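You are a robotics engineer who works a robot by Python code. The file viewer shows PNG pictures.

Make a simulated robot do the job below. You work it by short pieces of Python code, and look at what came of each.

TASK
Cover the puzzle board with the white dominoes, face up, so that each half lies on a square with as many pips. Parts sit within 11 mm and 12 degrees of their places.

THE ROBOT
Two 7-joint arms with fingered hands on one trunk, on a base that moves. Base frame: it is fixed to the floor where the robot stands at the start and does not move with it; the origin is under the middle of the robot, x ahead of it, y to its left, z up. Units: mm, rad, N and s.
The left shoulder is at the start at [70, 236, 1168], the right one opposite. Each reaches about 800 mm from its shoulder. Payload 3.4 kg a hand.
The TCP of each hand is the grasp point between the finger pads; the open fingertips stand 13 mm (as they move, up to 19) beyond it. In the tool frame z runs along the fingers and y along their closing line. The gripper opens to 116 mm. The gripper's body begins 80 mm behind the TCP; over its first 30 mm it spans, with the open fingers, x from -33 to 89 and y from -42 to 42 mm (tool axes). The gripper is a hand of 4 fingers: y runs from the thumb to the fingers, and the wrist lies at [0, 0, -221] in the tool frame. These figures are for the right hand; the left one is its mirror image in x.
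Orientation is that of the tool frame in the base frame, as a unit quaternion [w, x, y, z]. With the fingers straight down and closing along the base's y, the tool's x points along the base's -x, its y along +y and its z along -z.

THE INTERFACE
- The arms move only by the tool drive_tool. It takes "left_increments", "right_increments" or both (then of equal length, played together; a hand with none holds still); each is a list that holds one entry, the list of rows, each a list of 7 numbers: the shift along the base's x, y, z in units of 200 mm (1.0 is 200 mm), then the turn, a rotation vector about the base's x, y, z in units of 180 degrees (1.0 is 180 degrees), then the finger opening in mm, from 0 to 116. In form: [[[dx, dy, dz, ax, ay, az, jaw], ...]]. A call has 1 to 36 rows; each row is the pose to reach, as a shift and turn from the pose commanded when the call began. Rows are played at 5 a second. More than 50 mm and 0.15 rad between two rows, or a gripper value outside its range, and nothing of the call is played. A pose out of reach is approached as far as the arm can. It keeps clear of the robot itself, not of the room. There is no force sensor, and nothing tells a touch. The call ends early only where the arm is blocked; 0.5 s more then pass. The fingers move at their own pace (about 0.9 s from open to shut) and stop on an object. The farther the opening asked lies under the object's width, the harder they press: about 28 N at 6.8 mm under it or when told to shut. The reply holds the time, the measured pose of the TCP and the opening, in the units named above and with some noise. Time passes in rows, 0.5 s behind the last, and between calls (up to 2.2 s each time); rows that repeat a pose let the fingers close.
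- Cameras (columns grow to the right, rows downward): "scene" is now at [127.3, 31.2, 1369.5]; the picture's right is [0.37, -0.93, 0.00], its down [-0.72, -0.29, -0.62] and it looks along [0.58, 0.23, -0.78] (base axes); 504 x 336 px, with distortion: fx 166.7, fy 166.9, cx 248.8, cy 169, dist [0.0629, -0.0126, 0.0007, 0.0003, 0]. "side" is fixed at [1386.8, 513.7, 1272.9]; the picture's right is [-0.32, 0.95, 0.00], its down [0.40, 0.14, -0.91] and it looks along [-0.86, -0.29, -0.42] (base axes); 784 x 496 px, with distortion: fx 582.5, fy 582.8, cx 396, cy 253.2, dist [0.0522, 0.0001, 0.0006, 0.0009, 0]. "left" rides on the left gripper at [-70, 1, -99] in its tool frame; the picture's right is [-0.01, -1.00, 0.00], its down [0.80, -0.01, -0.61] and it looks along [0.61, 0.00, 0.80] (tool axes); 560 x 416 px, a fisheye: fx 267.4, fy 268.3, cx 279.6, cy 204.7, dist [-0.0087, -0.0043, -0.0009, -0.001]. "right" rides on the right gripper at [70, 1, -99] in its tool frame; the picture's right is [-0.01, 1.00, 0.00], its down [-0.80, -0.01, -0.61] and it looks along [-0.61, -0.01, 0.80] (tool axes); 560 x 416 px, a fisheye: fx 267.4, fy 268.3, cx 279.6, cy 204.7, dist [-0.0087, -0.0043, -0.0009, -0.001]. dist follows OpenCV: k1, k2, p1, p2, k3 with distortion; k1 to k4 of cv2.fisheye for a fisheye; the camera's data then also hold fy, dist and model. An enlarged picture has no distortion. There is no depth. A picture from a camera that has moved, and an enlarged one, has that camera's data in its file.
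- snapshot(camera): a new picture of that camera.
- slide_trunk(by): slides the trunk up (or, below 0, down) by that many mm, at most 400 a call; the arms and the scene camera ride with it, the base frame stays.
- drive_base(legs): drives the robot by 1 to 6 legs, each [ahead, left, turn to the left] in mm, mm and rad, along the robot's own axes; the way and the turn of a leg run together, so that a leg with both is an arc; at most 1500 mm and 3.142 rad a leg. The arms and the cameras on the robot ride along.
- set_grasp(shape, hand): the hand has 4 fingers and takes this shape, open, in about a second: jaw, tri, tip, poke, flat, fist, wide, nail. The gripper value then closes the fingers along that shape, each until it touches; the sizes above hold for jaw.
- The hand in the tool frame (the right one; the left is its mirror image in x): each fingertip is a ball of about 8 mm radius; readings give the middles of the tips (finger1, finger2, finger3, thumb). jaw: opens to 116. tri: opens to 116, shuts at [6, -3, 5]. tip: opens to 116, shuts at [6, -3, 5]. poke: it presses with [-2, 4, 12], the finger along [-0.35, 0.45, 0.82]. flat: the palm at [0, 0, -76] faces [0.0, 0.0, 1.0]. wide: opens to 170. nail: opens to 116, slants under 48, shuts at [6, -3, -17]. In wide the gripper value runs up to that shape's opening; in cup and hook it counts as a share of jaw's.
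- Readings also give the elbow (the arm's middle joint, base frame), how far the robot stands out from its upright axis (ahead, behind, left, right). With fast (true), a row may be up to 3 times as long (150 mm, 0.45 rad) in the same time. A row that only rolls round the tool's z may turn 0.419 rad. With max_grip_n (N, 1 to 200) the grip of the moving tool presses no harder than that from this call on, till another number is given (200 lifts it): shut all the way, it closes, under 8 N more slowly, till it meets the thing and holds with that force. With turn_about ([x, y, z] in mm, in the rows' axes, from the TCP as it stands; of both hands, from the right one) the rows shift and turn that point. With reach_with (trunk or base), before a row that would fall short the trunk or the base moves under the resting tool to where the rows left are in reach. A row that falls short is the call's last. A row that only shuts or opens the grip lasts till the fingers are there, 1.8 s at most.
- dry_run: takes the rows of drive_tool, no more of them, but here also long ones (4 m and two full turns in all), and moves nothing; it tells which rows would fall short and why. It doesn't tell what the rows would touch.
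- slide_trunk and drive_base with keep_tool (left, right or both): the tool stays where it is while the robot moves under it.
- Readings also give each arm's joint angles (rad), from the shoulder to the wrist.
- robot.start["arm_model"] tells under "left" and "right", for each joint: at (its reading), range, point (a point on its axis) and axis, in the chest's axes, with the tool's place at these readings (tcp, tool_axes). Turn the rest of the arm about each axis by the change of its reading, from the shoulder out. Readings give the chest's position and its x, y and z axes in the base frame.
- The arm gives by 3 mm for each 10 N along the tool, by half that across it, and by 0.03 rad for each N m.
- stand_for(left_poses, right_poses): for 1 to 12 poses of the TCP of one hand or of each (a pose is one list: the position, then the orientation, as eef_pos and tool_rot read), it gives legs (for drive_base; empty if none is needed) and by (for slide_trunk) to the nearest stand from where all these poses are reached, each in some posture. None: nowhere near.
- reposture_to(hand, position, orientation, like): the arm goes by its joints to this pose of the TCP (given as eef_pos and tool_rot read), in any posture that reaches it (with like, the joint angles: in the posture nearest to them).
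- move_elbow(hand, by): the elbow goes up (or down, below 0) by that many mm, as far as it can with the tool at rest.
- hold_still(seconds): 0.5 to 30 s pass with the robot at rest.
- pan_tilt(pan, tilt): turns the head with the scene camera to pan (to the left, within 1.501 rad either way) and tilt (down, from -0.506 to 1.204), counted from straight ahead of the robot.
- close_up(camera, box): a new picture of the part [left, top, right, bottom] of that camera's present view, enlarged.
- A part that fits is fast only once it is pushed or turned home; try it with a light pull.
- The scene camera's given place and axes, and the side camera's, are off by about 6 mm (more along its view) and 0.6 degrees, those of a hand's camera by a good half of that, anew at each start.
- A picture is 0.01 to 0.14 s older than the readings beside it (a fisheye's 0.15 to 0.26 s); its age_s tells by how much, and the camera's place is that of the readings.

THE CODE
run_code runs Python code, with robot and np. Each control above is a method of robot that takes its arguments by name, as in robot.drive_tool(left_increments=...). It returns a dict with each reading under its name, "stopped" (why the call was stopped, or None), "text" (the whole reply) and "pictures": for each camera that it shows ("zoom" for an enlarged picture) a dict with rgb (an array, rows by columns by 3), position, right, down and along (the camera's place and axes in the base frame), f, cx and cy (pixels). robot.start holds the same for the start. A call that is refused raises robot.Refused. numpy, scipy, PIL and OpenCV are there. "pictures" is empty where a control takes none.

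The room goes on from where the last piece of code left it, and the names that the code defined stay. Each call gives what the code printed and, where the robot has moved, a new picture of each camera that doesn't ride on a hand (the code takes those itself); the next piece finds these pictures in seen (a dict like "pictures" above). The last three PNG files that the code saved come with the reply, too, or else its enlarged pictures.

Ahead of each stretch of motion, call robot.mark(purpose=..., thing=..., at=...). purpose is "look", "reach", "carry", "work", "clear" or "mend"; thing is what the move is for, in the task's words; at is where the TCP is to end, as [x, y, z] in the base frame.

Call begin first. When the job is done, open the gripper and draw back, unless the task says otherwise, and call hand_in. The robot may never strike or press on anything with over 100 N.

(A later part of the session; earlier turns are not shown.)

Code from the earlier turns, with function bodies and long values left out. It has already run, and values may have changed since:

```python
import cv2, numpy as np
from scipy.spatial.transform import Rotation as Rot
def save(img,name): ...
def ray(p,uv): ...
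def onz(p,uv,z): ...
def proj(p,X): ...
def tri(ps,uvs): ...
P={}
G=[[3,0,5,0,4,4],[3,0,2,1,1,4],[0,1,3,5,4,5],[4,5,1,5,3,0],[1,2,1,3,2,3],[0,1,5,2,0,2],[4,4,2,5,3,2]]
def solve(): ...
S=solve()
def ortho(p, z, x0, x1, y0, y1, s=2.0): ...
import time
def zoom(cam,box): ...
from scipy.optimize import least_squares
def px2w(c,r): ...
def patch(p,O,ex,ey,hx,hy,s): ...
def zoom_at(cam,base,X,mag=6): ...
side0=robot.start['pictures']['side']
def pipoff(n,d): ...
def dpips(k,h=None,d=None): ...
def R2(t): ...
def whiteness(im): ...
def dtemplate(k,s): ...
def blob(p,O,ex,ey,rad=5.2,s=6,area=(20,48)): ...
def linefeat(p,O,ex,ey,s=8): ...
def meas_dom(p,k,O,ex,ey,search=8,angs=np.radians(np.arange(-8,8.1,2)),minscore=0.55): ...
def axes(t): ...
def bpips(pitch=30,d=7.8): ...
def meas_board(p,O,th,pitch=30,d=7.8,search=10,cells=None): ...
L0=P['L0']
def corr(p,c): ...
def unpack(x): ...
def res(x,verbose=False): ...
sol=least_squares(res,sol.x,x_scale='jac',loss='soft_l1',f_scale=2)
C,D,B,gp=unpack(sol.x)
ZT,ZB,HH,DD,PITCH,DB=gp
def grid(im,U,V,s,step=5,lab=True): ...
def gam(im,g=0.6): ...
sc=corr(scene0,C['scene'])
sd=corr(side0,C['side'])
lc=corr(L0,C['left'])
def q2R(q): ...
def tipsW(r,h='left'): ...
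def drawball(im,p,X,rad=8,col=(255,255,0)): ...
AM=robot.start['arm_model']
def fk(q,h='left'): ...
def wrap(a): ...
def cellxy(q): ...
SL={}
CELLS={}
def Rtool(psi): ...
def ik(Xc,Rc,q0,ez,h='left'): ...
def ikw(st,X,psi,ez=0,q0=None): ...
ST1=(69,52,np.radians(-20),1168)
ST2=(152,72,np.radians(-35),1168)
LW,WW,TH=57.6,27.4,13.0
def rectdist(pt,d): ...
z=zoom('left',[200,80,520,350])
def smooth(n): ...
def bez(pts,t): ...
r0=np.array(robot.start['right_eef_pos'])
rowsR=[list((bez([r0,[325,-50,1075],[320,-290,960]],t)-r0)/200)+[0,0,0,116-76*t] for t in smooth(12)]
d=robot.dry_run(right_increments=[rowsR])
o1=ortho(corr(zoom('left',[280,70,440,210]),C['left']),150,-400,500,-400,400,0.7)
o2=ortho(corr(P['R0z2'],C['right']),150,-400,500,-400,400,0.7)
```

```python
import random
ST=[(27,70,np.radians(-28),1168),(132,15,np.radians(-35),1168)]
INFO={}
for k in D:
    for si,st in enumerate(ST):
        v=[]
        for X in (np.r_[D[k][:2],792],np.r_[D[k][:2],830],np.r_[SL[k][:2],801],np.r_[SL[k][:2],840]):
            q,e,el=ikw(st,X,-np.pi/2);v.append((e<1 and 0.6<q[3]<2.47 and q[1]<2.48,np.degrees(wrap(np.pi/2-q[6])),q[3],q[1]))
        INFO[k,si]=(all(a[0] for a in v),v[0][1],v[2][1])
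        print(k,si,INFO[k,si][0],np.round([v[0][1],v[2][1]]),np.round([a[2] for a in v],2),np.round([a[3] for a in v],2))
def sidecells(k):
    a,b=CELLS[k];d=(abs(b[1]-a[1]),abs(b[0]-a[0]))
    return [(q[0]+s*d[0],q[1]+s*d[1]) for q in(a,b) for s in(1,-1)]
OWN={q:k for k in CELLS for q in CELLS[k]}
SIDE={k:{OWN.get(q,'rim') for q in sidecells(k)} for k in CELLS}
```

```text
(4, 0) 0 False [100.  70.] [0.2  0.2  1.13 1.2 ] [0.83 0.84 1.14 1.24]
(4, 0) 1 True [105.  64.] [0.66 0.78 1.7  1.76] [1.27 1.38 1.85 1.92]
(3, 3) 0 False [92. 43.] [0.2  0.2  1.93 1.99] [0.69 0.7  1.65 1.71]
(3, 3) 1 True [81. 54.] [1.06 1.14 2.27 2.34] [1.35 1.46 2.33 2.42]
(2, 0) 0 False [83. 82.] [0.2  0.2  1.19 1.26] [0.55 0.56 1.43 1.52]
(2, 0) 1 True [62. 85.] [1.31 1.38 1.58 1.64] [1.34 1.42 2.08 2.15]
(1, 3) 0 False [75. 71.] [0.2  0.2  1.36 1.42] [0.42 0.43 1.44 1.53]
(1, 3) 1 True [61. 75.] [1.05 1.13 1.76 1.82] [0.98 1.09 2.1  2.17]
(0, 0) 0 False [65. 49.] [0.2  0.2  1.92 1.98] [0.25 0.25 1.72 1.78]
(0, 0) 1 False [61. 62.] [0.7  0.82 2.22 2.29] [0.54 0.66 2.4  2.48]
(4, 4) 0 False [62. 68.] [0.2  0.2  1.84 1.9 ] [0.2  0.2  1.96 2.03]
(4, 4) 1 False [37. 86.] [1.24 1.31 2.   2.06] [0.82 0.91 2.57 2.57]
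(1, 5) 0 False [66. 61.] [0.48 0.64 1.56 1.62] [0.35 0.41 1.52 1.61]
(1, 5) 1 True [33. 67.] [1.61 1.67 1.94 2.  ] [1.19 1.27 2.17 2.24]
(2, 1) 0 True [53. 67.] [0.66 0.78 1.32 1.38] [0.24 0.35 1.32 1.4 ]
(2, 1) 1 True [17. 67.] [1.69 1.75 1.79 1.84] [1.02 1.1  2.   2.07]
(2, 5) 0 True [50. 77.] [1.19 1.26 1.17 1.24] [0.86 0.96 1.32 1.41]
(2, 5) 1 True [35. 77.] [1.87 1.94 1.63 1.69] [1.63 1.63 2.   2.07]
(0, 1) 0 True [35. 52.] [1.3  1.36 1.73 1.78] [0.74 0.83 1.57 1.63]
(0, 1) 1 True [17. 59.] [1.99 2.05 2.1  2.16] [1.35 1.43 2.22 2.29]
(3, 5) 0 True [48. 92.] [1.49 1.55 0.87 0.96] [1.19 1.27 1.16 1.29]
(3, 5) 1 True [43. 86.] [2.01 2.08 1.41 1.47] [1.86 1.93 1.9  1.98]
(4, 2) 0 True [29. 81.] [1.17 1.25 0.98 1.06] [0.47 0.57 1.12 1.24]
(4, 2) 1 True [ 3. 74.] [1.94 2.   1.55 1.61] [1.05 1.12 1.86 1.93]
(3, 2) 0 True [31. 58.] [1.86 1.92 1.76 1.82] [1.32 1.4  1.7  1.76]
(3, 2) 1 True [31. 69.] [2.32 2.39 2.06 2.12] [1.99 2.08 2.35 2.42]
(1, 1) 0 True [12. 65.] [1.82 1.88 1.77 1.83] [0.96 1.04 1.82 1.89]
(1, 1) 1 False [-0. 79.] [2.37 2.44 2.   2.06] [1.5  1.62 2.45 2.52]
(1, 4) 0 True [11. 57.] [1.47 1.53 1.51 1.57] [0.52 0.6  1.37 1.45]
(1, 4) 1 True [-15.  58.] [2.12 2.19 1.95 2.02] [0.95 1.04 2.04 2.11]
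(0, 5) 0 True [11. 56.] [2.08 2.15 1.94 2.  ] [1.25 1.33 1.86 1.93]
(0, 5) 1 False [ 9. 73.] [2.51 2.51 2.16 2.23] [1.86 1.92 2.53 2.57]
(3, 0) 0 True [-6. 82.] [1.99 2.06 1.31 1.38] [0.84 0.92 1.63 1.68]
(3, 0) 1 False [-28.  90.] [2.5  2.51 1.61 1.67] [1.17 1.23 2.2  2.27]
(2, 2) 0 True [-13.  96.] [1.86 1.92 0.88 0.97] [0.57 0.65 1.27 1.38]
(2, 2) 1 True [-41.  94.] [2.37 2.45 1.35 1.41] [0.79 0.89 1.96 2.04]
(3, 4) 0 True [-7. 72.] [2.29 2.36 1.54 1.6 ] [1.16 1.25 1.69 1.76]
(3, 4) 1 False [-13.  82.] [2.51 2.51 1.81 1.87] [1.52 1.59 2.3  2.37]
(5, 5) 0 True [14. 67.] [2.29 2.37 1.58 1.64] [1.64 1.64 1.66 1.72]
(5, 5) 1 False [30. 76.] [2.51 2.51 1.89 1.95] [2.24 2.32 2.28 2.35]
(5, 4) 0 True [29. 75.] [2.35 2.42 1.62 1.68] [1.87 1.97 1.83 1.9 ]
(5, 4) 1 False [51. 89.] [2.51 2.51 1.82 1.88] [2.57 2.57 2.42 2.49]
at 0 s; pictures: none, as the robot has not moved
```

```python
ST=[(27,70,np.radians(-28),1168),(149,-7,np.radians(-28),1168)]
for k in D:
    v=[]
    for X in (np.r_[D[k][:2],792],np.r_[D[k][:2],830],np.r_[SL[k][:2],801],np.r_[SL[k][:2],840]):
        q,e,el=ikw(ST[1],X,-np.pi/2);v.append((e<1 and 0.55<q[3]<2.4 and q[1]<2.4,np.degrees(wrap(np.pi/2-q[6])),q[3],q[1]))
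    INFO[k,1]=(all(a[0] for a in v) or k in((4,4),(0,0)),v[0][1],v[2][1])
OPT={}
for k in D:
    for si in (0,1):
        o=[]
        ok,dp,ds=INFO[k,si]
        if ok:
            for f in (0,180):
                for g in ((f,) if k[0]!=k[1] else (0,180)):
                    for n in (-1,0):
                        for m in (-1,0):
                            a=np.degrees(wrap(D[k][2]+np.radians(f)))+360*n;b=np.degrees(wrap(SL[k][2]+np.radians(g)))+360*m
                            if dp-360+33<a<dp-33 and ds-360+33<b<ds-33:
                                o.append((a,b,60 if D[k][1]<30 and abs(a+83)<30 else 0))
        OPT[k,si]=o
print([(k,si) for (k,si),o in OPT.items() if INFO[k,si][0] and not o])
PREC=[((0,0),(4,4)),((0,5),(5,5)),((2,1),(4,2)),((2,2),(3,0))]
def cost(order,ns,ret=False):
    c=0;pos=np.array([500,110]);st=[(0,-28,[])];done=set();nd=0
    ix={k:i for i,k in enumerate(order)}
    for a,b in PREC:
        if ix[a]>ix[b]: c+=1000
    for i,k in enumerate(order):
        o=OPT[k,int(i>=ns)]
        if not o: c+=3000;o=[(-90,-90,0)]
        d1=np.hypot(*(pos-D[k][:2]));d2=np.hypot(*(SL[k][:2]-D[k][:2]));pos=SL[k][:2]
        st=[min(((s[0]+abs(a-s[1])+abs(b-a)+pen,b,s[2]+[(a,b)]) for s in st),key=lambda t:t[0]) for a,b,pen in o]
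        c+=0.3*d1
        if SIDE[k]&done: c+=120;nd+=1
        if i<2 and (SIDE[k]&done or 'rim' in SIDE[k]): c+=200
        done.add(k)
    s=min(st,key=lambda t:t[0])
    return (c+s[0],s[2],nd) if ret else c+s[0]
best=(1e9,)
for seed in range(4):
    random.seed(seed);o=sorted(D,key=lambda k:D[k][0]);ns=13;c=cost(o,ns)
    N=12000
    for it in range(N):
        T_=150*(1-it/N)**2+1;o2=list(o);n2=ns;u=random.random()
        if u<0.05: n2+=random.choice((-1,1))
        else:
            i=random.randrange(21);j=random.randrange(21)
            if u<0.4: o2[i],o2[j]=o2[j],o2[i]
            else:
                o2.insert(j,o2.pop(i));n2+=int(j<ns)-int(i<ns)
        c2=cost(o2,n2)
        if c2<c or random.random()<np.exp((c-c2)/T_): o,ns,c=o2,n2,c2
        if c<best[0]: best=(c,list(o),ns)
    print(seed,c)
_,ORDER,NS=best;c,PSI,nd=cost(ORDER,NS,True);print(c,NS,nd)
done=set()
for i,(k,p) in enumerate(zip(ORDER,PSI)):
    print(i,k,CELLS[k],np.round(p),np.round(INFO[k,int(i>=NS)][1:]),'side:',SIDE[k]&(done|{'rim'}));done.add(k)
```

```text
[((1, 3), 1)]
0 8206.468181075512
1 8236.410956156089
2 8200.212188070633
3 8200.757726509568
8200.212188070633 11 11
0 (2, 1) ((4, 1), (5, 1)) [ -12. -173.] [53. 67.] side: set()
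1 (0, 1) ((2, 0), (2, 1)) [-154. -263.] [35. 52.] side: set()
2 (2, 2) ((5, 5), (6, 5)) [-242. -173.] [-13.  96.] side: {'rim'}
3 (3, 0) ((4, 5), (3, 5)) [-188. -173.] [-6. 82.] side: {'rim'}
4 (0, 5) ((0, 3), (0, 2)) [-206.  -83.] [11. 56.] side: {'rim'}
5 (1, 3) ((4, 2), (4, 3)) [-90 -90] [75. 71.] side: set()
6 (5, 4) ((2, 5), (1, 5)) [-143. -173.] [29. 75.] side: {'rim'}
7 (5, 5) ((2, 3), (3, 3)) [-162. -173.] [14. 67.] side: set()
8 (1, 1) ((1, 3), (1, 4)) [-128.  -83.] [12. 65.] side: {(5, 5), (0, 5)}
9 (3, 4) ((3, 4), (2, 4)) [ -81. -173.] [-7. 72.] side: {(5, 4), (5, 5), (3, 0)}
10 (3, 5) ((6, 4), (6, 3)) [-176.  -83.] [48. 92.] side: {'rim'}
11 (3, 3) ((0, 0), (1, 0)) [ -92. -173.] [82. 54.] side: {'rim'}
12 (1, 4) ((4, 0), (3, 0)) [-201. -173.] [-14.  59.] side: {(2, 1), 'rim'}
13 (0, 0) ((0, 1), (1, 1)) [-229. -173.] [63. 62.] side: {(3, 3), (0, 5)}
14 (4, 2) ((6, 1), (6, 2)) [-263.  -83.] [ 3. 74.] side: {'rim', (2, 1)}
15 (4, 4) ((0, 4), (0, 5)) [-92. -83.] [38. 86.] side: {(1, 1), (5, 4), 'rim'}
16 (3, 2) ((2, 2), (1, 2)) [-100. -173.] [31. 69.] side: {(0, 1), (1, 1), (5, 5), (0, 0)}
17 (1, 5) ((3, 2), (3, 1)) [-106.  -83.] [33. 67.] side: {(0, 1), (3, 2), (1, 3), (2, 1)}
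18 (2, 5) ((5, 3), (5, 2)) [-62. -83.] [36. 77.] side: {(1, 3), (3, 5), (4, 2)}
19 (4, 0) ((6, 0), (5, 0)) [-77.   7.] [106.  64.] side: {'rim', (2, 1), (4, 2)}
20 (2, 0) ((4, 4), (5, 4)) [  20. -173.] [62. 85.] side: {(2, 5), (1, 3), (3, 0), (2, 2)}
at 0 s; pictures: none, as the robot has not moved
```

```python
OPT[(1,3),1]=[(np.degrees(wrap(D[(1,3)][2])),np.degrees(wrap(SL[(1,3)][2]))-360,0)]
best=(1e9,)
for seed in range(5):
    random.seed(seed);o=sorted(D,key=lambda k:D[k][0]);ns=13;c=cost(o,ns)
    N=15000
    for it in range(N):
        T_=120*(1-it/N)**2+1;o2=list(o);n2=ns;u=random.random()
        if u<0.05: n2+=random.choice((-1,1))
        else:
            i=random.randrange(21);j=random.randrange(21)
            if u<0.4: o2[i],o2[j]=o2[j],o2[i]
            else:
                o2.insert(j,o2.pop(i));n2+=int(j<ns)-int(i<ns)
        c2=cost(o2,n2)
        if c2<c or random.random()<np.exp((c-c2)/T_): o,ns,c=o2,n2,c2
        if c<best[0]: best=(c,list(o),ns)
    print(seed,c)
_,ORDER,NS=best;c,PSI,nd=cost(ORDER,NS,True);print(c,NS,nd)
done=set()
for i,(k,p) in enumerate(zip(ORDER,PSI)):
    print(i,k,CELLS[k],np.round(p),np.round(INFO[k,int(i>=NS)][1:]),'side:',SIDE[k]&(done|{'rim'}));done.add(k)
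```

```text
0 5381.217520815879
1 5406.385005764021
2 5373.848074018188
3 5358.902781987334
4 5363.77525048228
5358.902781987334 10 12
0 (2, 1) ((4, 1), (5, 1)) [ -12. -173.] [53. 67.] side: set()
1 (0, 1) ((2, 0), (2, 1)) [-154. -263.] [35. 52.] side: set()
2 (2, 2) ((5, 5), (6, 5)) [-242. -173.] [-13.  96.] side: {'rim'}
3 (3, 0) ((4, 5), (3, 5)) [-188. -173.] [-6. 82.] side: {'rim'}
4 (0, 5) ((0, 3), (0, 2)) [-206.  -83.] [11. 56.] side: {'rim'}
5 (5, 4) ((2, 5), (1, 5)) [-143. -173.] [29. 75.] side: {'rim'}
6 (5, 5) ((2, 3), (3, 3)) [-162. -173.] [14. 67.] side: set()
7 (1, 1) ((1, 3), (1, 4)) [-128.  -83.] [12. 65.] side: {(5, 5), (0, 5)}
8 (3, 4) ((3, 4), (2, 4)) [ -81. -173.] [-7. 72.] side: {(5, 4), (5, 5), (3, 0)}
9 (3, 5) ((6, 4), (6, 3)) [-176.  -83.] [48. 92.] side: {'rim'}
10 (4, 0) ((6, 0), (5, 0)) [-77.   7.] [106.  64.] side: {'rim', (2, 1)}
11 (2, 5) ((5, 3), (5, 2)) [-62. -83.] [36. 77.] side: {(3, 5)}
12 (3, 3) ((0, 0), (1, 0)) [ -92. -173.] [82. 54.] side: {'rim'}
13 (0, 0) ((0, 1), (1, 1)) [-229. -173.] [63. 62.] side: {(3, 3), (0, 5)}
14 (1, 4) ((4, 0), (3, 0)) [-201. -173.] [-14.  59.] side: {(2, 1), 'rim'}
15 (1, 3) ((4, 2), (4, 3)) [-131. -263.] [63. 75.] side: {(5, 5), (2, 5)}
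16 (4, 2) ((6, 1), (6, 2)) [-263.  -83.] [ 3. 74.] side: {'rim', (2, 5), (2, 1)}
17 (1, 5) ((3, 2), (3, 1)) [-106.  -83.] [33. 67.] side: {(0, 1), (1, 3), (2, 1)}
18 (4, 4) ((0, 4), (0, 5)) [-92. -83.] [38. 86.] side: {(1, 1), (5, 4), 'rim'}
19 (3, 2) ((2, 2), (1, 2)) [-100. -173.] [31. 69.] side: {(0, 1), (1, 1), (5, 5), (0, 0)}
20 (2, 0) ((4, 4), (5, 4)) [-160.    7.] [62. 85.] side: {(2, 5), (1, 3), (3, 0), (2, 2)}
at 0 s; pictures: none, as the robot has not moved
```

```python
def brief(r):
    print('t',r['time_s'],'stopped',r['stopped'])
    for k in ('left_eef_pos','left_tool_rot','left_width','left_joint angles','left_elbow','right_eef_pos','right_elbow','robot x, y, heading','chest position'):
        if k in r: print(' ',k,r[k])
rowsR=[list((bez([r0,[325,-50,1075],[320,-290,960]],t)-r0)/200)+[0,0,0,116] for t in smooth(12)]
robot.mark(purpose='clear',thing='right hand, away from the pillar and the dominoes',at=[320,-290,960])
r=robot.drive_tool(right_increments=[rowsR]);print(r['text']);print(r.keys(),r['pictures'].keys())
LAST=r
```

```text
time_s: 3.6
left_eef_pos: [382.8, 315.5, 1095.5]
left_tool_rot: [-0.001, 0.0, 1.0, -0.001]
left_width: 115.9
left_shape: jaw
left_fingertips: [[-19.4, 65.7, 4.4], [19.3, 66.4, 4.7], [19.6, -67.0, 5.4], [-18.7, -65.9, 4.8]]
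left_joint angles: [1.587, 1.283, -1.089, 2.028, 1.812, -2.009, 2.372]
left_elbow: [172.0, 494.3, 1182.1]
right_eef_pos: [318.5, -291.4, 959.7]
right_tool_rot: [-0.001, 0.0, 1.0, -0.001]
right_width: 115.6
right_shape: jaw
right_fingertips: [[18.6, 65.6, 5.2], [-19.1, 65.4, 4.9], [-19.1, -65.3, 4.3], [19.1, -66.2, 4.6]]
right_joint angles: [1.492, 1.548, -1.438, 2.438, 1.611, -1.609, -0.681]
right_elbow: [103.4, -510.3, 1166.5]
right joints allow a turn about the tool's z of: [3.665, -2.269]
trunk travel left (down, up): [-675.0, 265.0]
robot x, y, heading: [1.8, 1.6, -0.002]
stands out: [479.0, 263.0, 561.0, 573.0]
chest position: [1.5, 0.8, 1166.2]
chest axes: [[1.0, 0.0, -0.0018], [0.0, 1.0, 0.0], [0.0018, 0.0, 1.0]]
head pan, tilt: [0.384, 0.894]
dict_keys(['stopped', 'text', 'time_s', 'left_eef_pos', 'left_tool_rot', 'left_width', 'left_shape', 'left_fingertips', 'left_joint angles', 'left_elbow', 'right_eef_pos', 'right_tool_rot', 'right_width', 'right_shape', 'right_fingertips', 'right_joint angles', 'right_elbow', "right joints allow a turn about the tool's z of", 'trunk travel left (down, up)', 'robot x, y, heading', 'stands out', 'chest position', 'chest axes', 'head pan, tilt', 'pictures']) dict_keys([])
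at 4 s; pictures: scene, side
```

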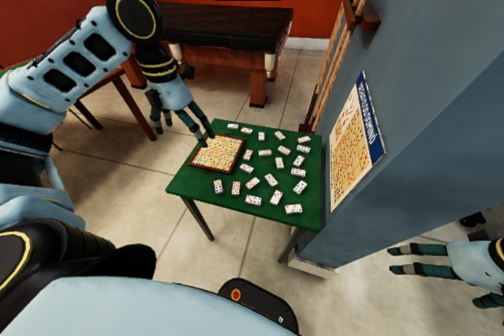

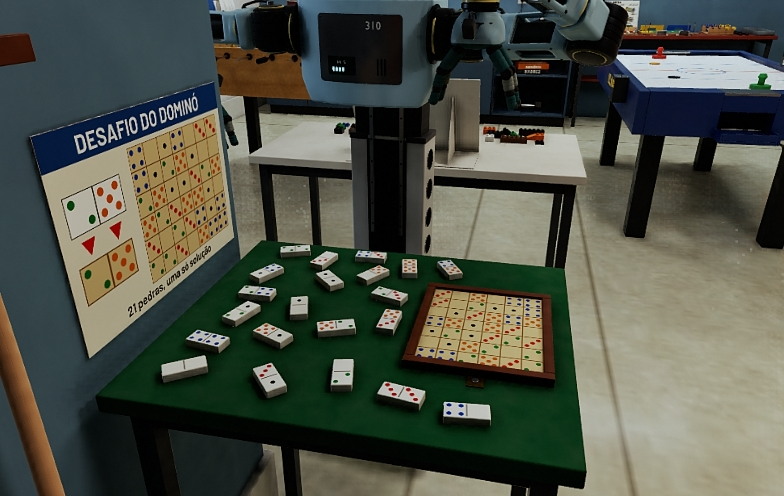

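```python
def leg_to(r,st):
    x,y,h=r['robot x, y, heading'];dphi=st[2]-h;d=R2(-h)@np.array([st[0]-x,st[1]-y])
    if abs(dphi)>1e-3:
        M=np.array([[np.sin(dphi),-(1-np.cos(dphi))],[1-np.cos(dphi),np.sin(dphi)]])/dphi;d=np.linalg.solve(M,d)
    return [float(d[0]),float(d[1]),float(dphi)]
lg=leg_to(LAST,ST[0]);print(lg)
robot.mark(purpose='reach',thing='white dominoes',at=[512,170,1095])
r=robot.drive_base(legs=[lg]);brief(r);LAST=r;print(r['pictures'].keys())
L1=robot.snapshot(camera='left')['pictures']['left'];save(L1['rgb'],'a.png')
print({k:v for k,v in L1.items() if k!='rgb'})
```

```text
[7.909357062890923, 73.19277133594773, -0.4866921905584123]
t 5.3 stopped None
  left_eef_pos [512.9, 167.0, 1095.5]
  left_tool_rot [-0.001, 0.243, 0.97, 0.0]
  left_width 115.9
  left_joint angles [1.587, 1.283, -1.089, 2.028, 1.812, -2.011, 2.372]
  left_elbow [406.1, 420.1, 1183.7]
  right_eef_pos [171.8, -338.9, 960.1]
  right_elbow [-120.1, -430.1, 1168.2]
  robot x, y, heading [24.9, 69.2, -0.491]
  chest position [27.7, 68.7, 1168.1]
dict_keys([])
{'position': array([ 575. ,  135.4, 1194. ]), 'right': array([-0.461, -0.887,  0.002]), 'down': array([-0.703,  0.367,  0.609]), 'along': array([-0.541,  0.28 , -0.793]), 'f': 267.4, 'cx': 279.6, 'cy': 204.7, 'fy': 268.3, 'dist': array([-0.009, -0.004, -0.001, -0.001]), 'model': 'fisheye', 'age_s': 0.226}
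at 5 s; pictures: scene, side, a.png
```

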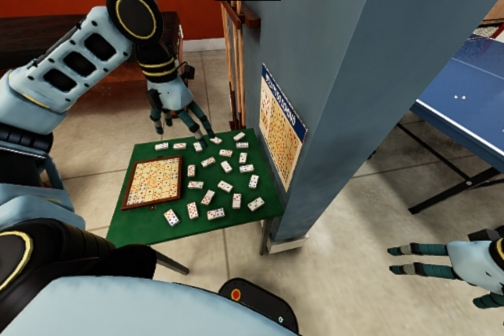

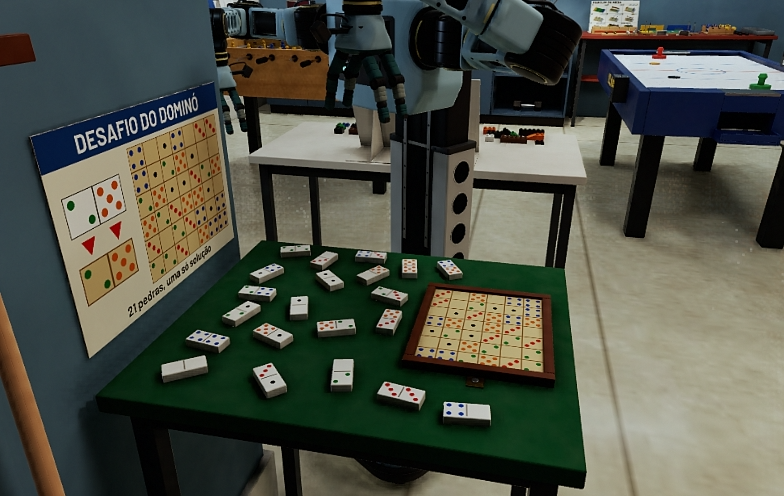

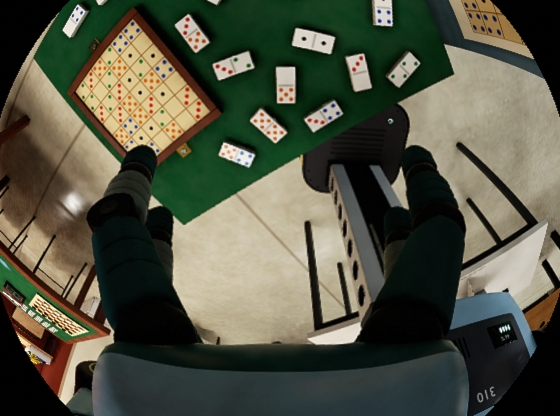

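```python
TH=13.0
MAP={k:np.r_[D[k],ZT] for k in D}   # x,y,theta,ztop
PLACED=set()
def camA(p):
    A=np.stack([p['right'],p['down'],p['along']],1);u,_,vt=np.linalg.svd(A);return u@vt
def setcam(p,pos,A,fs=None):
    q=dict(p);q['position']=np.array(pos);q['right'],q['down'],q['along']=A.T
    if fs is not None: q['f']=p['f']*(1+fs);q['fy']=p.get('fy',p['f'])*(1+fs)
    return q
# nominal camera in the tool frame, from the given data
def camtool(p,r):
    Rt=q2R(r['left_tool_rot']);return Rt.T@(p['position']-r['left_eef_pos']),Rt.T@camA(p)
for p,r_ in ((L0,robot.start),(L1,LAST)): print(camtool(p,r_))
tc0,Ac0=camtool(L1,LAST)
TC=tc0+Ac0@C['left'][:3];AC=Ac0@Rot.from_rotvec(C['left'][3:6]).as_matrix();FS=C['left'][6]
def domX(k,m=None):
    m=MAP[k] if m is None else m;M=dpips(k)@R2(m[2]).T+m[:2];return np.c_[M,np.full(len(M),m[3])]
BX=np.c_[bpips(PITCH,DB)@R2(B[2]).T+B[:2],np.full(len(bpips()),ZB)]
BCELL=[(r,c) for r in range(7) for c in range(6) for _ in pipoff(G[r][c],1)]
def pnp(obs,pos,A,prior=(3,0.02)):
    def f(x):
        A2=A@Rot.from_rotvec(x[3:]).as_matrix();o=[]
        for p,X,uv in obs:
            q=setcam(p,pos+x[:3],A2,FS);o.append(((proj(q,X)-uv)/p['f']*((X-q['position'])@q['along'])[:,None]).ravel()/0.15)
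        return np.r_[np.concatenate(o),x[:3]/prior[0],x[3:]/prior[1]]
    s=least_squares(f,np.zeros(6),x_scale=[1,1,1,.005,.005,.005],loss='soft_l1',f_scale=1.5)
    return pos+s.x[:3],A@Rot.from_rotvec(s.x[3:]).as_matrix(),np.median(np.abs(s.fun[:-6]))*0.15*1.48,np.sqrt(np.diag(np.linalg.inv(s.jac.T@s.jac)))
def locate(r,held=None,boxes=((130,20,430,260),),full=True,verbose=True):
    Rt=q2R(r['left_tool_rot']);pos=np.array(r['left_eef_pos'])+Rt@TC;A=Rt@AC
    snap=robot.snapshot(camera='left')['pictures']['left']
    pics=[zoom('left',b) for b in boxes]+([snap] if full else [])
    for it in range(2):
        obs=[];n=[]
        for p in pics:
            q=setcam(p,pos,A,FS);H,W=p['rgb'].shape[:2];Xs=[];us=[]
            for k,m in MAP.items():
                if k==held: continue
                O=np.array([m[0],m[1],m[3]]);v=O-pos
                if v@A[:,2]<0.3*np.linalg.norm(v) or np.linalg.norm(v)>480: continue
                uv=proj(q,O)[0]
                if not(0<uv[0]<W and 0<uv[1]<H): continue
                mm=meas_dom(q,k,O,*axes(m[2]),search=4,angs=np.radians([-1,0,1]),minscore=0.75)
                if mm:
                    X=domX(k)
                    for i,u in mm[1]: Xs.append(X[i]);us.append(u)
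            cov={c for k in PLACED for c in CELLS[k]};ex,ey=axes(B[2])
            for X,c in zip(BX,BCELL):
                v=X-pos
                if c in cov or v@A[:,2]<0.3*np.linalg.norm(v) or np.linalg.norm(v)>480: continue
                uv=proj(q,X)[0]
                if not(0<uv[0]<W and 0<uv[1]<H): continue
                Y=blob(q,X,ex,ey,area=(27,42))
                if Y is not None: Xs.append(X);us.append(proj(q,Y)[0])
            n.append(len(Xs))
            if Xs: obs.append((p,np.array(Xs),np.array(us)))
        if not obs: print('nothing seen');return None
        pos,A,rms,sd_=pnp(obs,pos,A)
    Rv=A@AC.T;Xv=pos-Rv@TC
    if verbose: print('locate n',n,'rms %.2f'%rms,'sd',sd_[:3].round(2),'TCP',Xv.round(2),'vis-read',(Xv-r['left_eef_pos']).round(2),np.degrees(Rot.from_matrix(Rv@Rt.T).as_rotvec()).round(2))
    return dict(X=Xv,R=Rv,pos=pos,A=A,pics=pics,snap=snap,obs=obs,r=r,rms=rms,n=sum(n))
t0=time.time();v=locate(LAST,boxes=((60,0,260,170),(220,0,440,170)));print(time.time()-t0)
VIS=[v]
CMD={'X':np.array(LAST['left_eef_pos']),'psi':np.radians(-28.13)}
def prof(n,a=0.35):
    # smooth speed profile, progress at rows 1..n
    t=(np.arange(n)+0.5)/n;v=np.minimum(1,np.minimum(t,1-t)/a);v=np.sin(v*np.pi/2)**1.3;return np.cumsum(v)/v.sum()
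def mkrows(path):
    return [[float(a) for a in list((np.array(X)-CMD['X'])/200)+[0,0,(psi-CMD['psi'])/np.pi,j]] for X,psi,j in path]
def go(path,dry=False,**kw):
    global LAST
    rows=mkrows(path)
    if dry: return robot.dry_run(left_increments=[rows])['text']
    r=robot.drive_tool(left_increments=[rows],**kw);LAST=r
    CMD['X']=np.array(path[-1][0],float);CMD['psi']=path[-1][1]
    Rt=q2R(r['left_tool_rot'])
    print('t',r['time_s'],'stop',r['stopped'],'read-cmd',(np.array(r['left_eef_pos'])-CMD['X']).round(1),np.degrees(Rot.from_matrix(Rt@Rtool(CMD['psi']).T).as_rotvec()).round(2),'w',r['left_width'],'q',r['left_joint angles'],'el',r['left_elbow'],'chest z',r['chest position'][2])
    extra=[l for l in r['text'].split('\n') if not any(l.startswith(s) for s in('time_s','left_','right_','left joints','trunk travel','robot x','stands out','chest ','head pan'))]
    if extra: print('  !!',extra)
    return r
k=ORDER[0];X0=CMD['X'].copy();X1=np.r_[MAP[k][:2],815];p0=CMD['psi'];p1=np.radians(PSI[0][0])
path=[(bez([X0,np.r_[X1[:2],980],X1],s),p0+(p1-p0)*min(1,s*1.2),116-74*min(1,s*1.3)) for s in prof(15)]
print(np.abs(np.diff([p[0] for p in path],axis=0)).max(0));print(go(path,dry=True))
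```

```text
(array([-69.703,   0.603, -98.741]), array([[-0.01 ,  0.796,  0.606],
       [-1.   , -0.008, -0.006],
       [ 0.   , -0.606,  0.796]]))
(array([-69.472,   1.361, -98.636]), array([[-0.011,  0.794,  0.607],
       [-1.   , -0.008, -0.008],
       [-0.001, -0.607,  0.794]]))
locate n [69, 68, 74] rms 0.34 sd [0.17 0.17 0.06] TCP [ 508.01  169.62 1096.03] vis-read [-4.89  2.62  0.53] [ 0.08 -0.14  0.92]
5.919981241226196
[24.73  21.626 28.085]
every row is in reach
left fingertips at the last pose, as now bent (base frame): [[718.0, 75.0, 811.0], [680.0, 83.0, 811.0], [653.0, -46.0, 811.0], [690.0, -54.0, 811.0]]
at 5 s; pictures: scene, side, 119_zoom.png, 120_zoom.png
```

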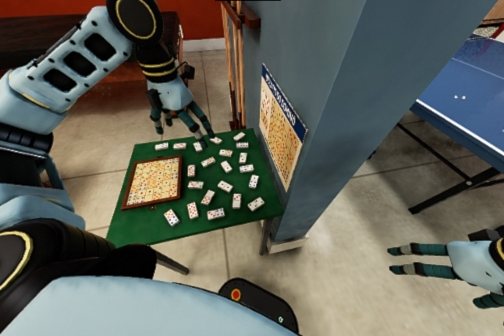

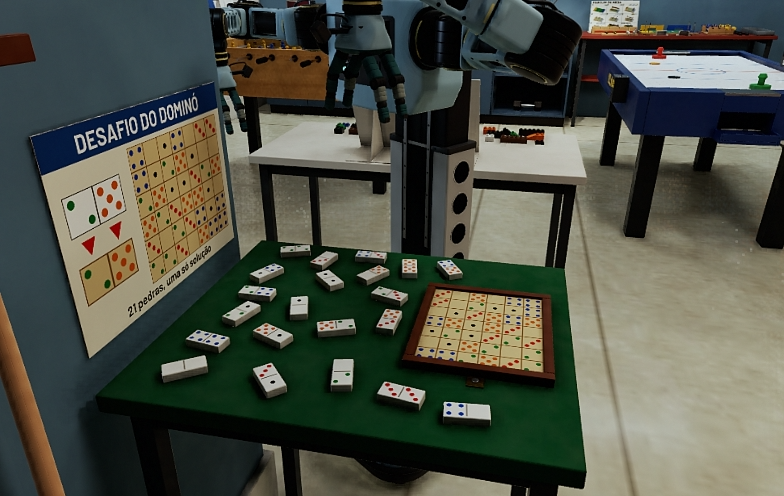

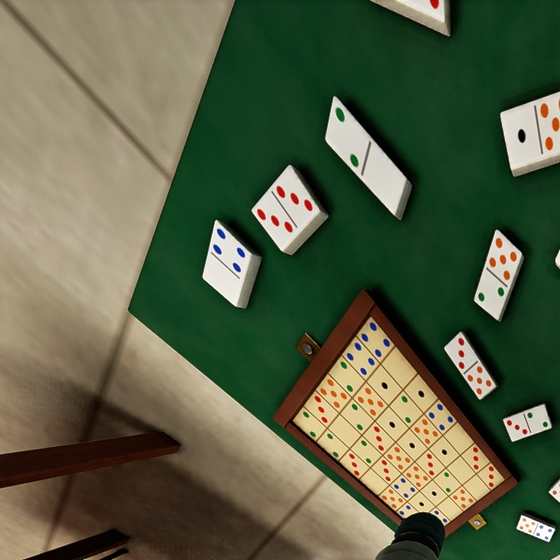

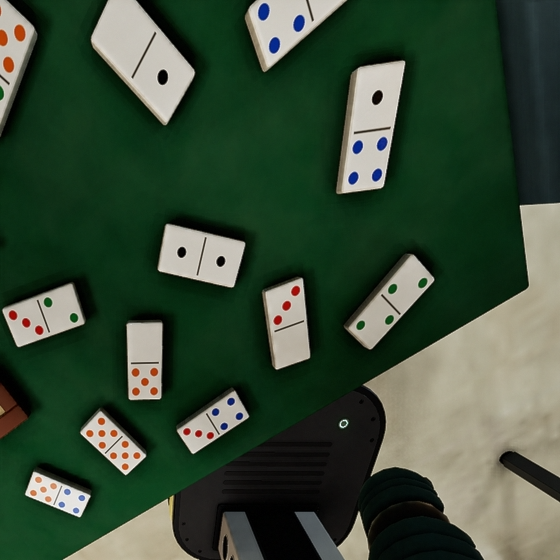

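```python
for o in v['obs']:
    pos,A,rms,sd_=pnp([o],v['pos'],v['A']);Rv=A@AC.T;print(o[0]['age_s'],(pos-Rv@TC).round(2),np.degrees(np.arctan2(-Rv[1,0],-Rv[0,0])).round(2),round(rms,3))
v=locate(LAST,boxes=((180,0,300,110),(280,0,420,130),(80,20,220,150)))
for o in v['obs']:
    pos,A,rms,sd_=pnp([o],v['pos'],v['A']);Rv=A@AC.T;print(o[0]['age_s'],o[0]['position'],(pos-Rv@TC).round(2),np.degrees(np.arctan2(-Rv[1,0],-Rv[0,0])).round(2),round(rms,3))
save(v['snap']['rgb'],'a.png')
```

```text
0.226 [ 508.26  170.12 1096.68] -27.23 0.081
0.226 [ 508.81  170.16 1095.92] -27.22 0.067
0.226 [ 508.18  169.65 1096.25] -27.21 0.113
locate n [31, 38, 46, 74] rms 0.36 sd [0.3  0.22 0.07] TCP [ 509.5   169.18 1096.25] vis-read [-3.4   2.18  0.75] [0.16 0.1  0.9 ]
0.226 [ 575.   135.4 1194. ] [ 508.72  170.33 1096.28] -27.24 0.058
0.226 [ 575.   135.4 1194. ] [ 508.67  169.59 1096.27] -27.24 0.066
0.226 [ 575.   135.4 1194. ] [ 508.84  170.08 1096.35] -27.24 0.075
0.226 [ 575.   135.4 1194. ] [ 508.14  169.64 1096.25] -27.21 0.11
at 5 s; pictures: a.png
```

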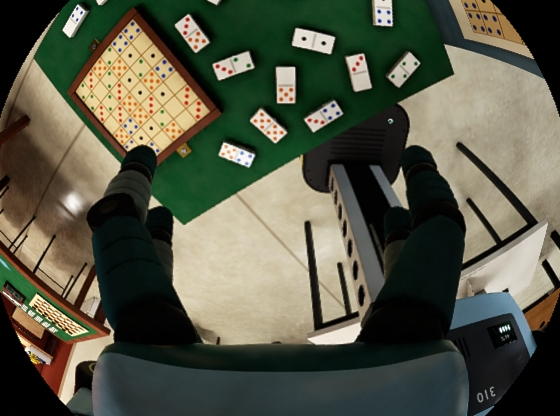

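```python
for off in (-0.5,0,0.5):
    print(off,pnp([(p,X,u+off) for p,X,u in v['obs']],v['pos'],v['A'])[2])
robot.mark(purpose='reach',thing='white domino 2-1',at=[float(a) for a in np.r_[MAP[k][:2],792].round()])
r=go(path+[path[-1]])
snap=robot.snapshot(camera='left')['pictures']['left'];save(snap['rgb'],'a.png')
```

```text
-0.5 0.4268843051228711
0 0.3545311143252009
0.5 0.11583267811012041
t 9.3 stop None read-cmd [-1.6  0.4  1.8] [ 0.1  -0.13  0.2 ] w 40.5 q [1.234, 0.476, -1.337, 0.833, 1.297, -1.424, 2.192] el [460.0, 216.8, 1088.8] chest z 1168.4
at 9 s; pictures: scene, side, a.png
```

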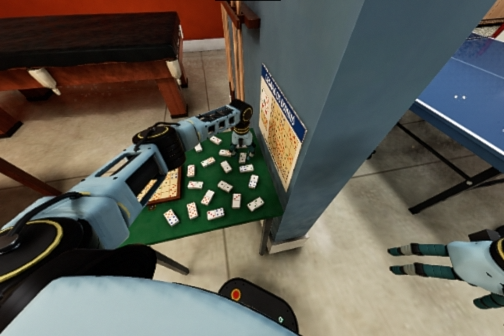

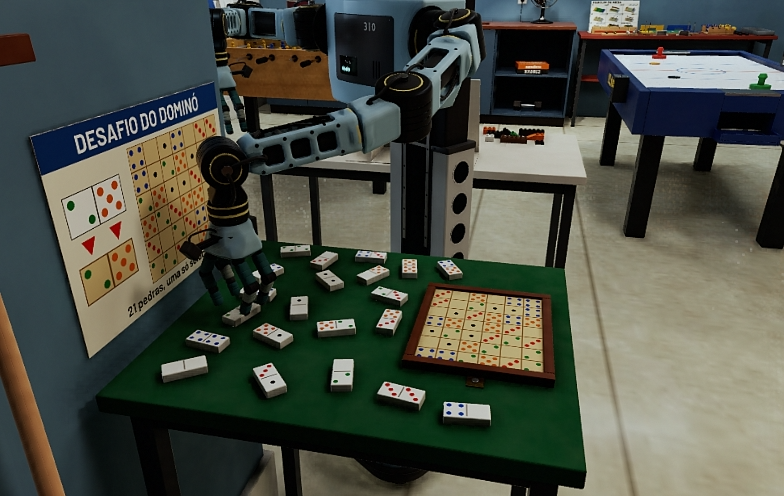

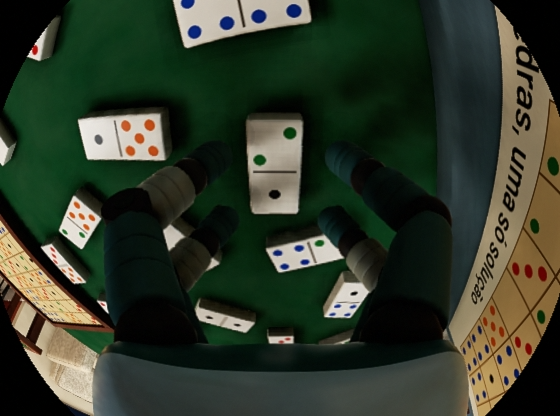

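```python
_proj0=proj;_ray0=ray
def proj(p,X): return _proj0(p,X)-0.5
def ray(p,uv): return _ray0(p,np.array(uv,float)+0.5)
sol=least_squares(res,sol.x,x_scale='jac',loss='soft_l1',f_scale=2)
res(sol.x,True);C,D,B,gp=unpack(sol.x);ZT,ZB,HH,DD,PITCH,DB=gp
for c in C: print(c,C[c][:3],np.degrees(C[c][3:6]),C[c][6])
print('B',B[:2],np.degrees(B[2]),gp)
def rebuild():
    global BX
    BX=np.c_[bpips(PITCH,DB)@R2(B[2]).T+B[:2],np.full(len(bpips()),ZB)]
    for k,(a,b) in CELLS.items():
        pa,pb=cellxy(a),cellxy(b);SL[k]=np.r_[(pa+pb)/2,np.arctan2(*(pb-pa)[::-1])]
MAP={k:np.r_[D[k],ZT] for k in D};rebuild()
tc0=np.array([-70,1,-99.]);
TC=tc0+Ac0@C['left'][:3];AC=Ac0@Rot.from_rotvec(C['left'][3:6]).as_matrix();FS=C['left'][6]
v=locate(LAST,boxes=((190,80,370,290),(60,80,200,270)));VIS=[v]
print(LAST['left_fingertips'])
Tt=np.array(LAST['left_fingertips']);T=v['X']+Tt@v['R'].T
p=corr(zoom_at('side',side0,T.mean(0)),C['side']);im=gam(p['rgb'],0.5);im=cv2.resize(im,None,fx=1,fy=1)
for X in T: drawball(im,p,X)
save(cv2.resize(im[100:400,200:600],None,fx=3,fy=3,interpolation=cv2.INTER_CUBIC),'a.png');PS1=p
p=setcam(v['pics'][0],v['pos'],v['A'],FS);im=gam(p['rgb'],0.5)
for X in T: drawball(im,p,X)
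save(cv2.resize(im,None,fx=2,fy=2),'b.png')
```

```text
{'side': np.float64(0.054), 'scene': np.float64(0.059), 'left': np.float64(0.06), 'right': np.float64(0.061)}
side [ 3.116 -0.997  3.606] [-0.042  0.146 -0.1  ] -0.0017006859147057905
scene [ 3.325 -2.946 -6.345] [-0.397 -0.892 -0.005] 0.001233816684735498
left [ 1.644 -1.397 -0.174] [ 0.009 -0.232  0.264] -0.001064860021886509
right [ 1.709 -1.038 -1.019] [ 0.285 -0.198 -0.374] -0.001158296462207058
B [603.835 394.265] 6.647430590966817 [788.775 785.722  14.573   7.585  30.17    8.167]
locate n [5, 17, 30] rms 0.07 sd [0.09 0.08 0.12] TCP [688.15  13.15 812.93] vis-read [ 2.35 -1.65 -3.87] [ 0.02  0.07 -0.14]
[[-19.7, 27.7, 4.9], [19.2, 27.2, 4.8], [18.9, -29.3, 4.3], [-18.7, -28.5, 4.6]]
at 9 s; pictures: a.png, b.png
```

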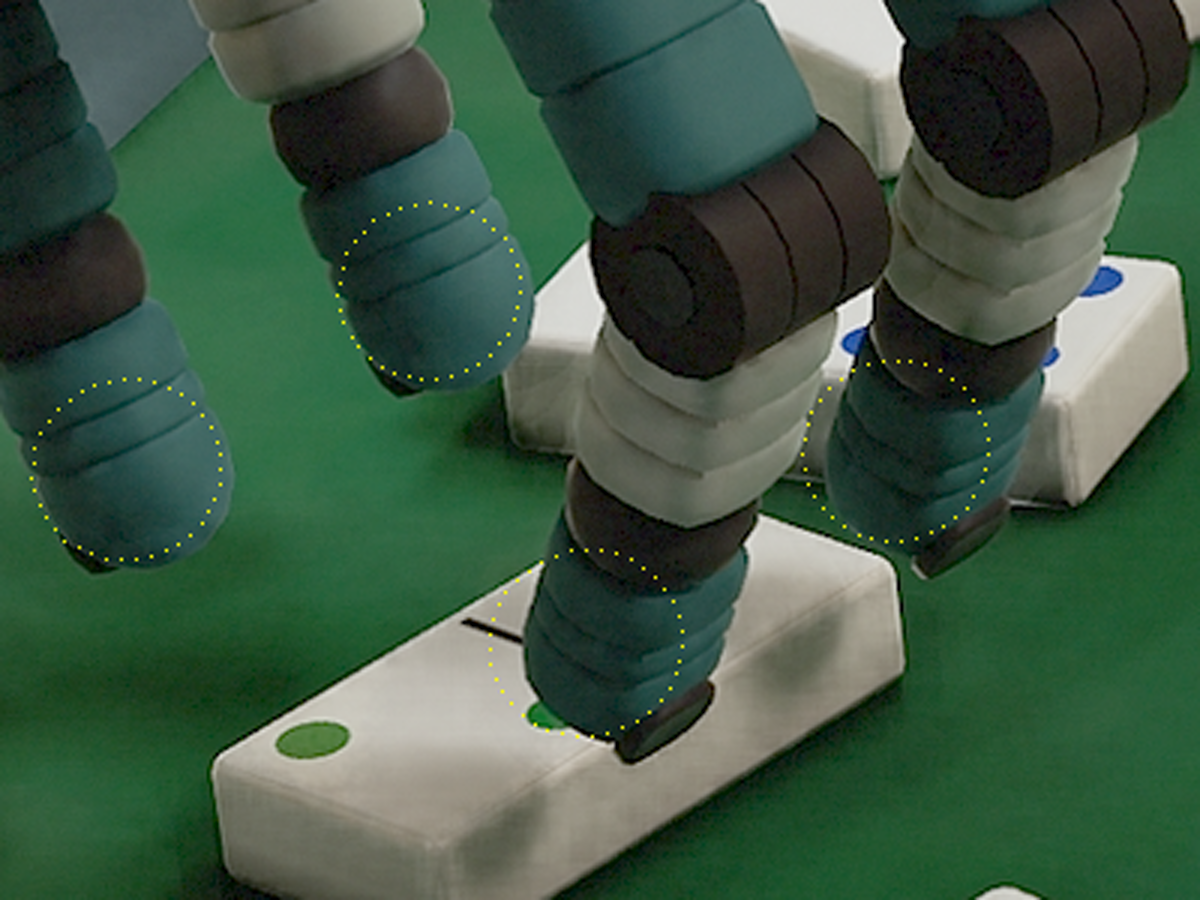

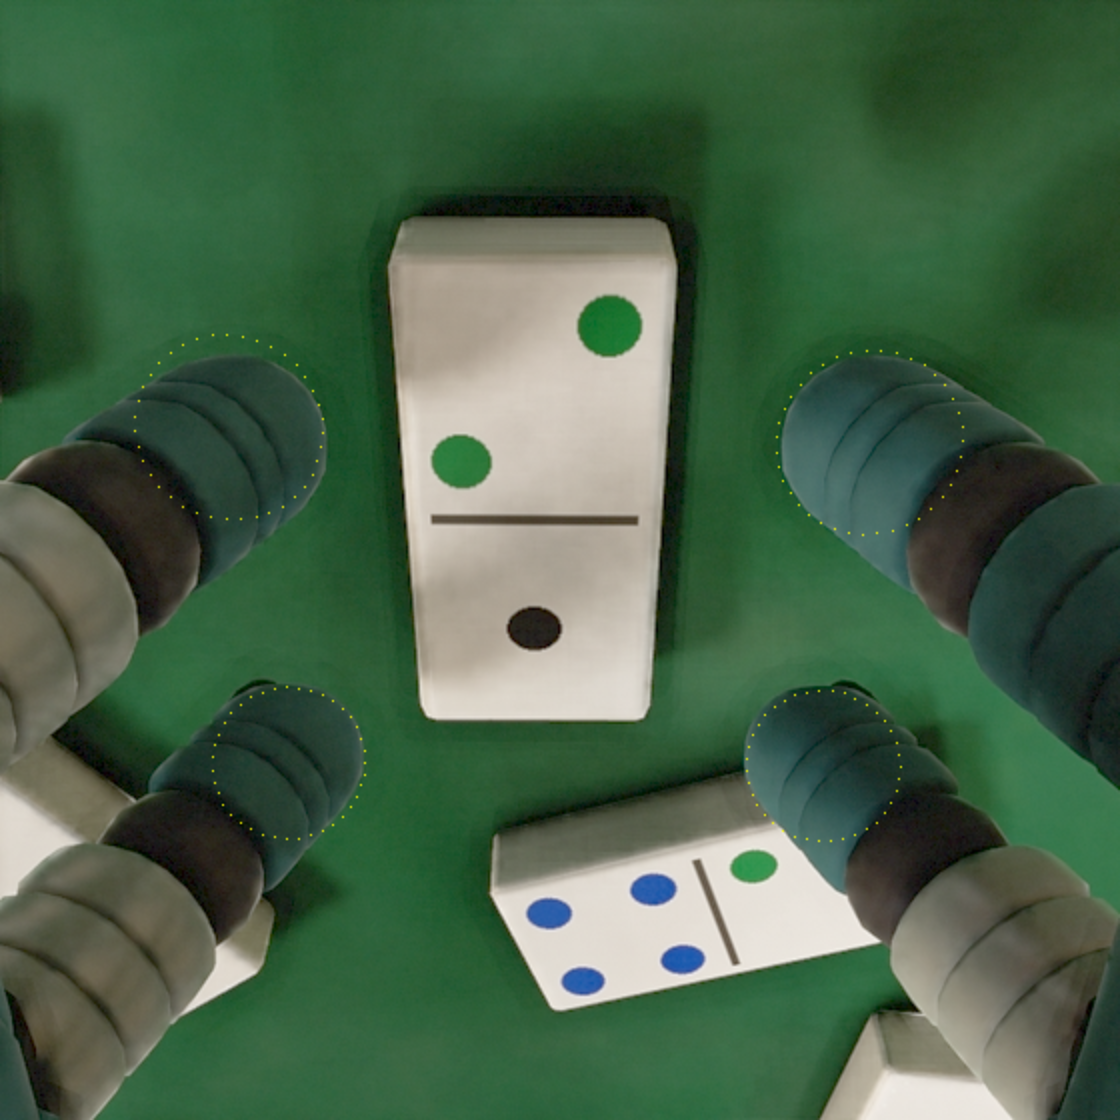

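```python
pside=PS1;phand=setcam(v['pics'][0],v['pos'],v['A'],FS)
ds=np.array([19,9])/3;dh=np.array([1,6])/2
Tm=T.mean(0)
s=least_squares(lambda d:np.r_[(proj(pside,Tm+d)-proj(pside,Tm))[0]-ds,((proj(phand,Tm+d)-proj(phand,Tm))[0]-dh)],np.zeros(3));print(s.x,s.fun)
TC=TC-v['R'].T@s.x;v['X']=v['pos']-v['R']@TC;print(TC,v['X'])
def yawof(R): return np.arctan2(-R[1,0],-R[0,0])
BIAS=[]
def note_bias(v):
    b=v['X']-CMD['X'];by=wrap(yawof(v['R'])-CMD['psi']);BIAS.append((STAND,CMD['X'].copy(),CMD['psi'],b,by,Rot.from_matrix(v['R']@Rtool(yawof(v['R'])).T).as_rotvec()))
    print('   bias',b.round(2),'yaw %.2f'%np.degrees(by),'tilt',np.degrees(BIAS[-1][5][:2]).round(2));return b,by
STAND=0
b,by=note_bias(v)
DEPTH=3.2;TIPZ=4.7;TIPY=-0.6
def grasp_pose(k,psi):
    m=MAP[k];psi=psi+((m[2]-psi+np.pi/2)%np.pi-np.pi/2)
    X=np.array([m[0],m[1],m[3]-DEPTH])-Rtool(psi)@[0,TIPY,TIPZ]
    return X,psi
Xg,pg=grasp_pose(k,CMD['psi']);print(Xg,np.degrees(pg))
X0=CMD['X'].copy();p0=CMD['psi'];X1=Xg-b;p1=pg-by
r=go([(X0+(X1-X0)*np.array([min(1,2*s),min(1,2*s),s]),p0+(p1-p0)*min(1,2*s),42) for s in (0.3,0.7,0.93,1)])
v=locate(LAST,boxes=((190,90,370,300),(60,80,200,270)));VIS.append(v);note_bias(v);print('err',v['X']-Xg)
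def sideview(X,T=None,name='a.png',w=400,h=300,f=2.5):
    p=corr(zoom_at('side',side0,X),C['side']);im=gam(p['rgb'],0.6)
    if T is not None:
        for Y in T: drawball(im,p,Y)
    u,w_=proj(p,X)[0].astype(int);u=int(np.clip(u,w//2,784-w//2));w_=int(np.clip(w_,h//2,im.shape[0]-h//2))
    im=cv2.resize(im[w_-h//2:w_+h//2,u-w//2:u+w//2],None,fx=f,fy=f,interpolation=cv2.INTER_CUBIC)
    if name: save(im,name)
    return im
T=v['X']+np.array(LAST['left_fingertips'])@v['R'].T;print(T)
_=sideview(T.mean(0),T);save(gam(v['pics'][0]['rgb']),'b.png')
```

```text
[-2.081  0.348 -1.983] [-0.058  0.062 -0.02   0.061]
[ -73.342   -0.531 -100.274] [686.067  13.498 810.942]
   bias [-1.29 -0.95 -4.06] yaw 0.06 tilt [ 0.13 -0.05]
[687.96   15.343 790.275] -12.121845000841908
t 10.4 stop None read-cmd [-2.9  0.5  0.3] [ 0.11 -0.01  0.25] w 41.0 q [1.206, 0.443, -1.335, 0.759, 1.288, -1.382, 2.155] el [457.2, 207.3, 1080.2] chest z 1168.4
locate n [12, 17, 40] rms 0.06 sd [0.09 0.06 0.08] TCP [687.13  15.82 792.52] vis-read [ 0.83 -0.98 -2.08] [ 0.01  0.01 -0.11]
   bias [-2.11 -0.47 -1.81] yaw 0.13 tilt [0.13 0.  ]
err [-0.826  0.476  2.245]
[[712.182  38.809 787.67 ]
 [674.034  46.438 787.788]
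 [662.535  -8.881 788.166]
 [699.474 -15.946 787.849]]
at 10 s; pictures: scene, side, a.png, b.png
```

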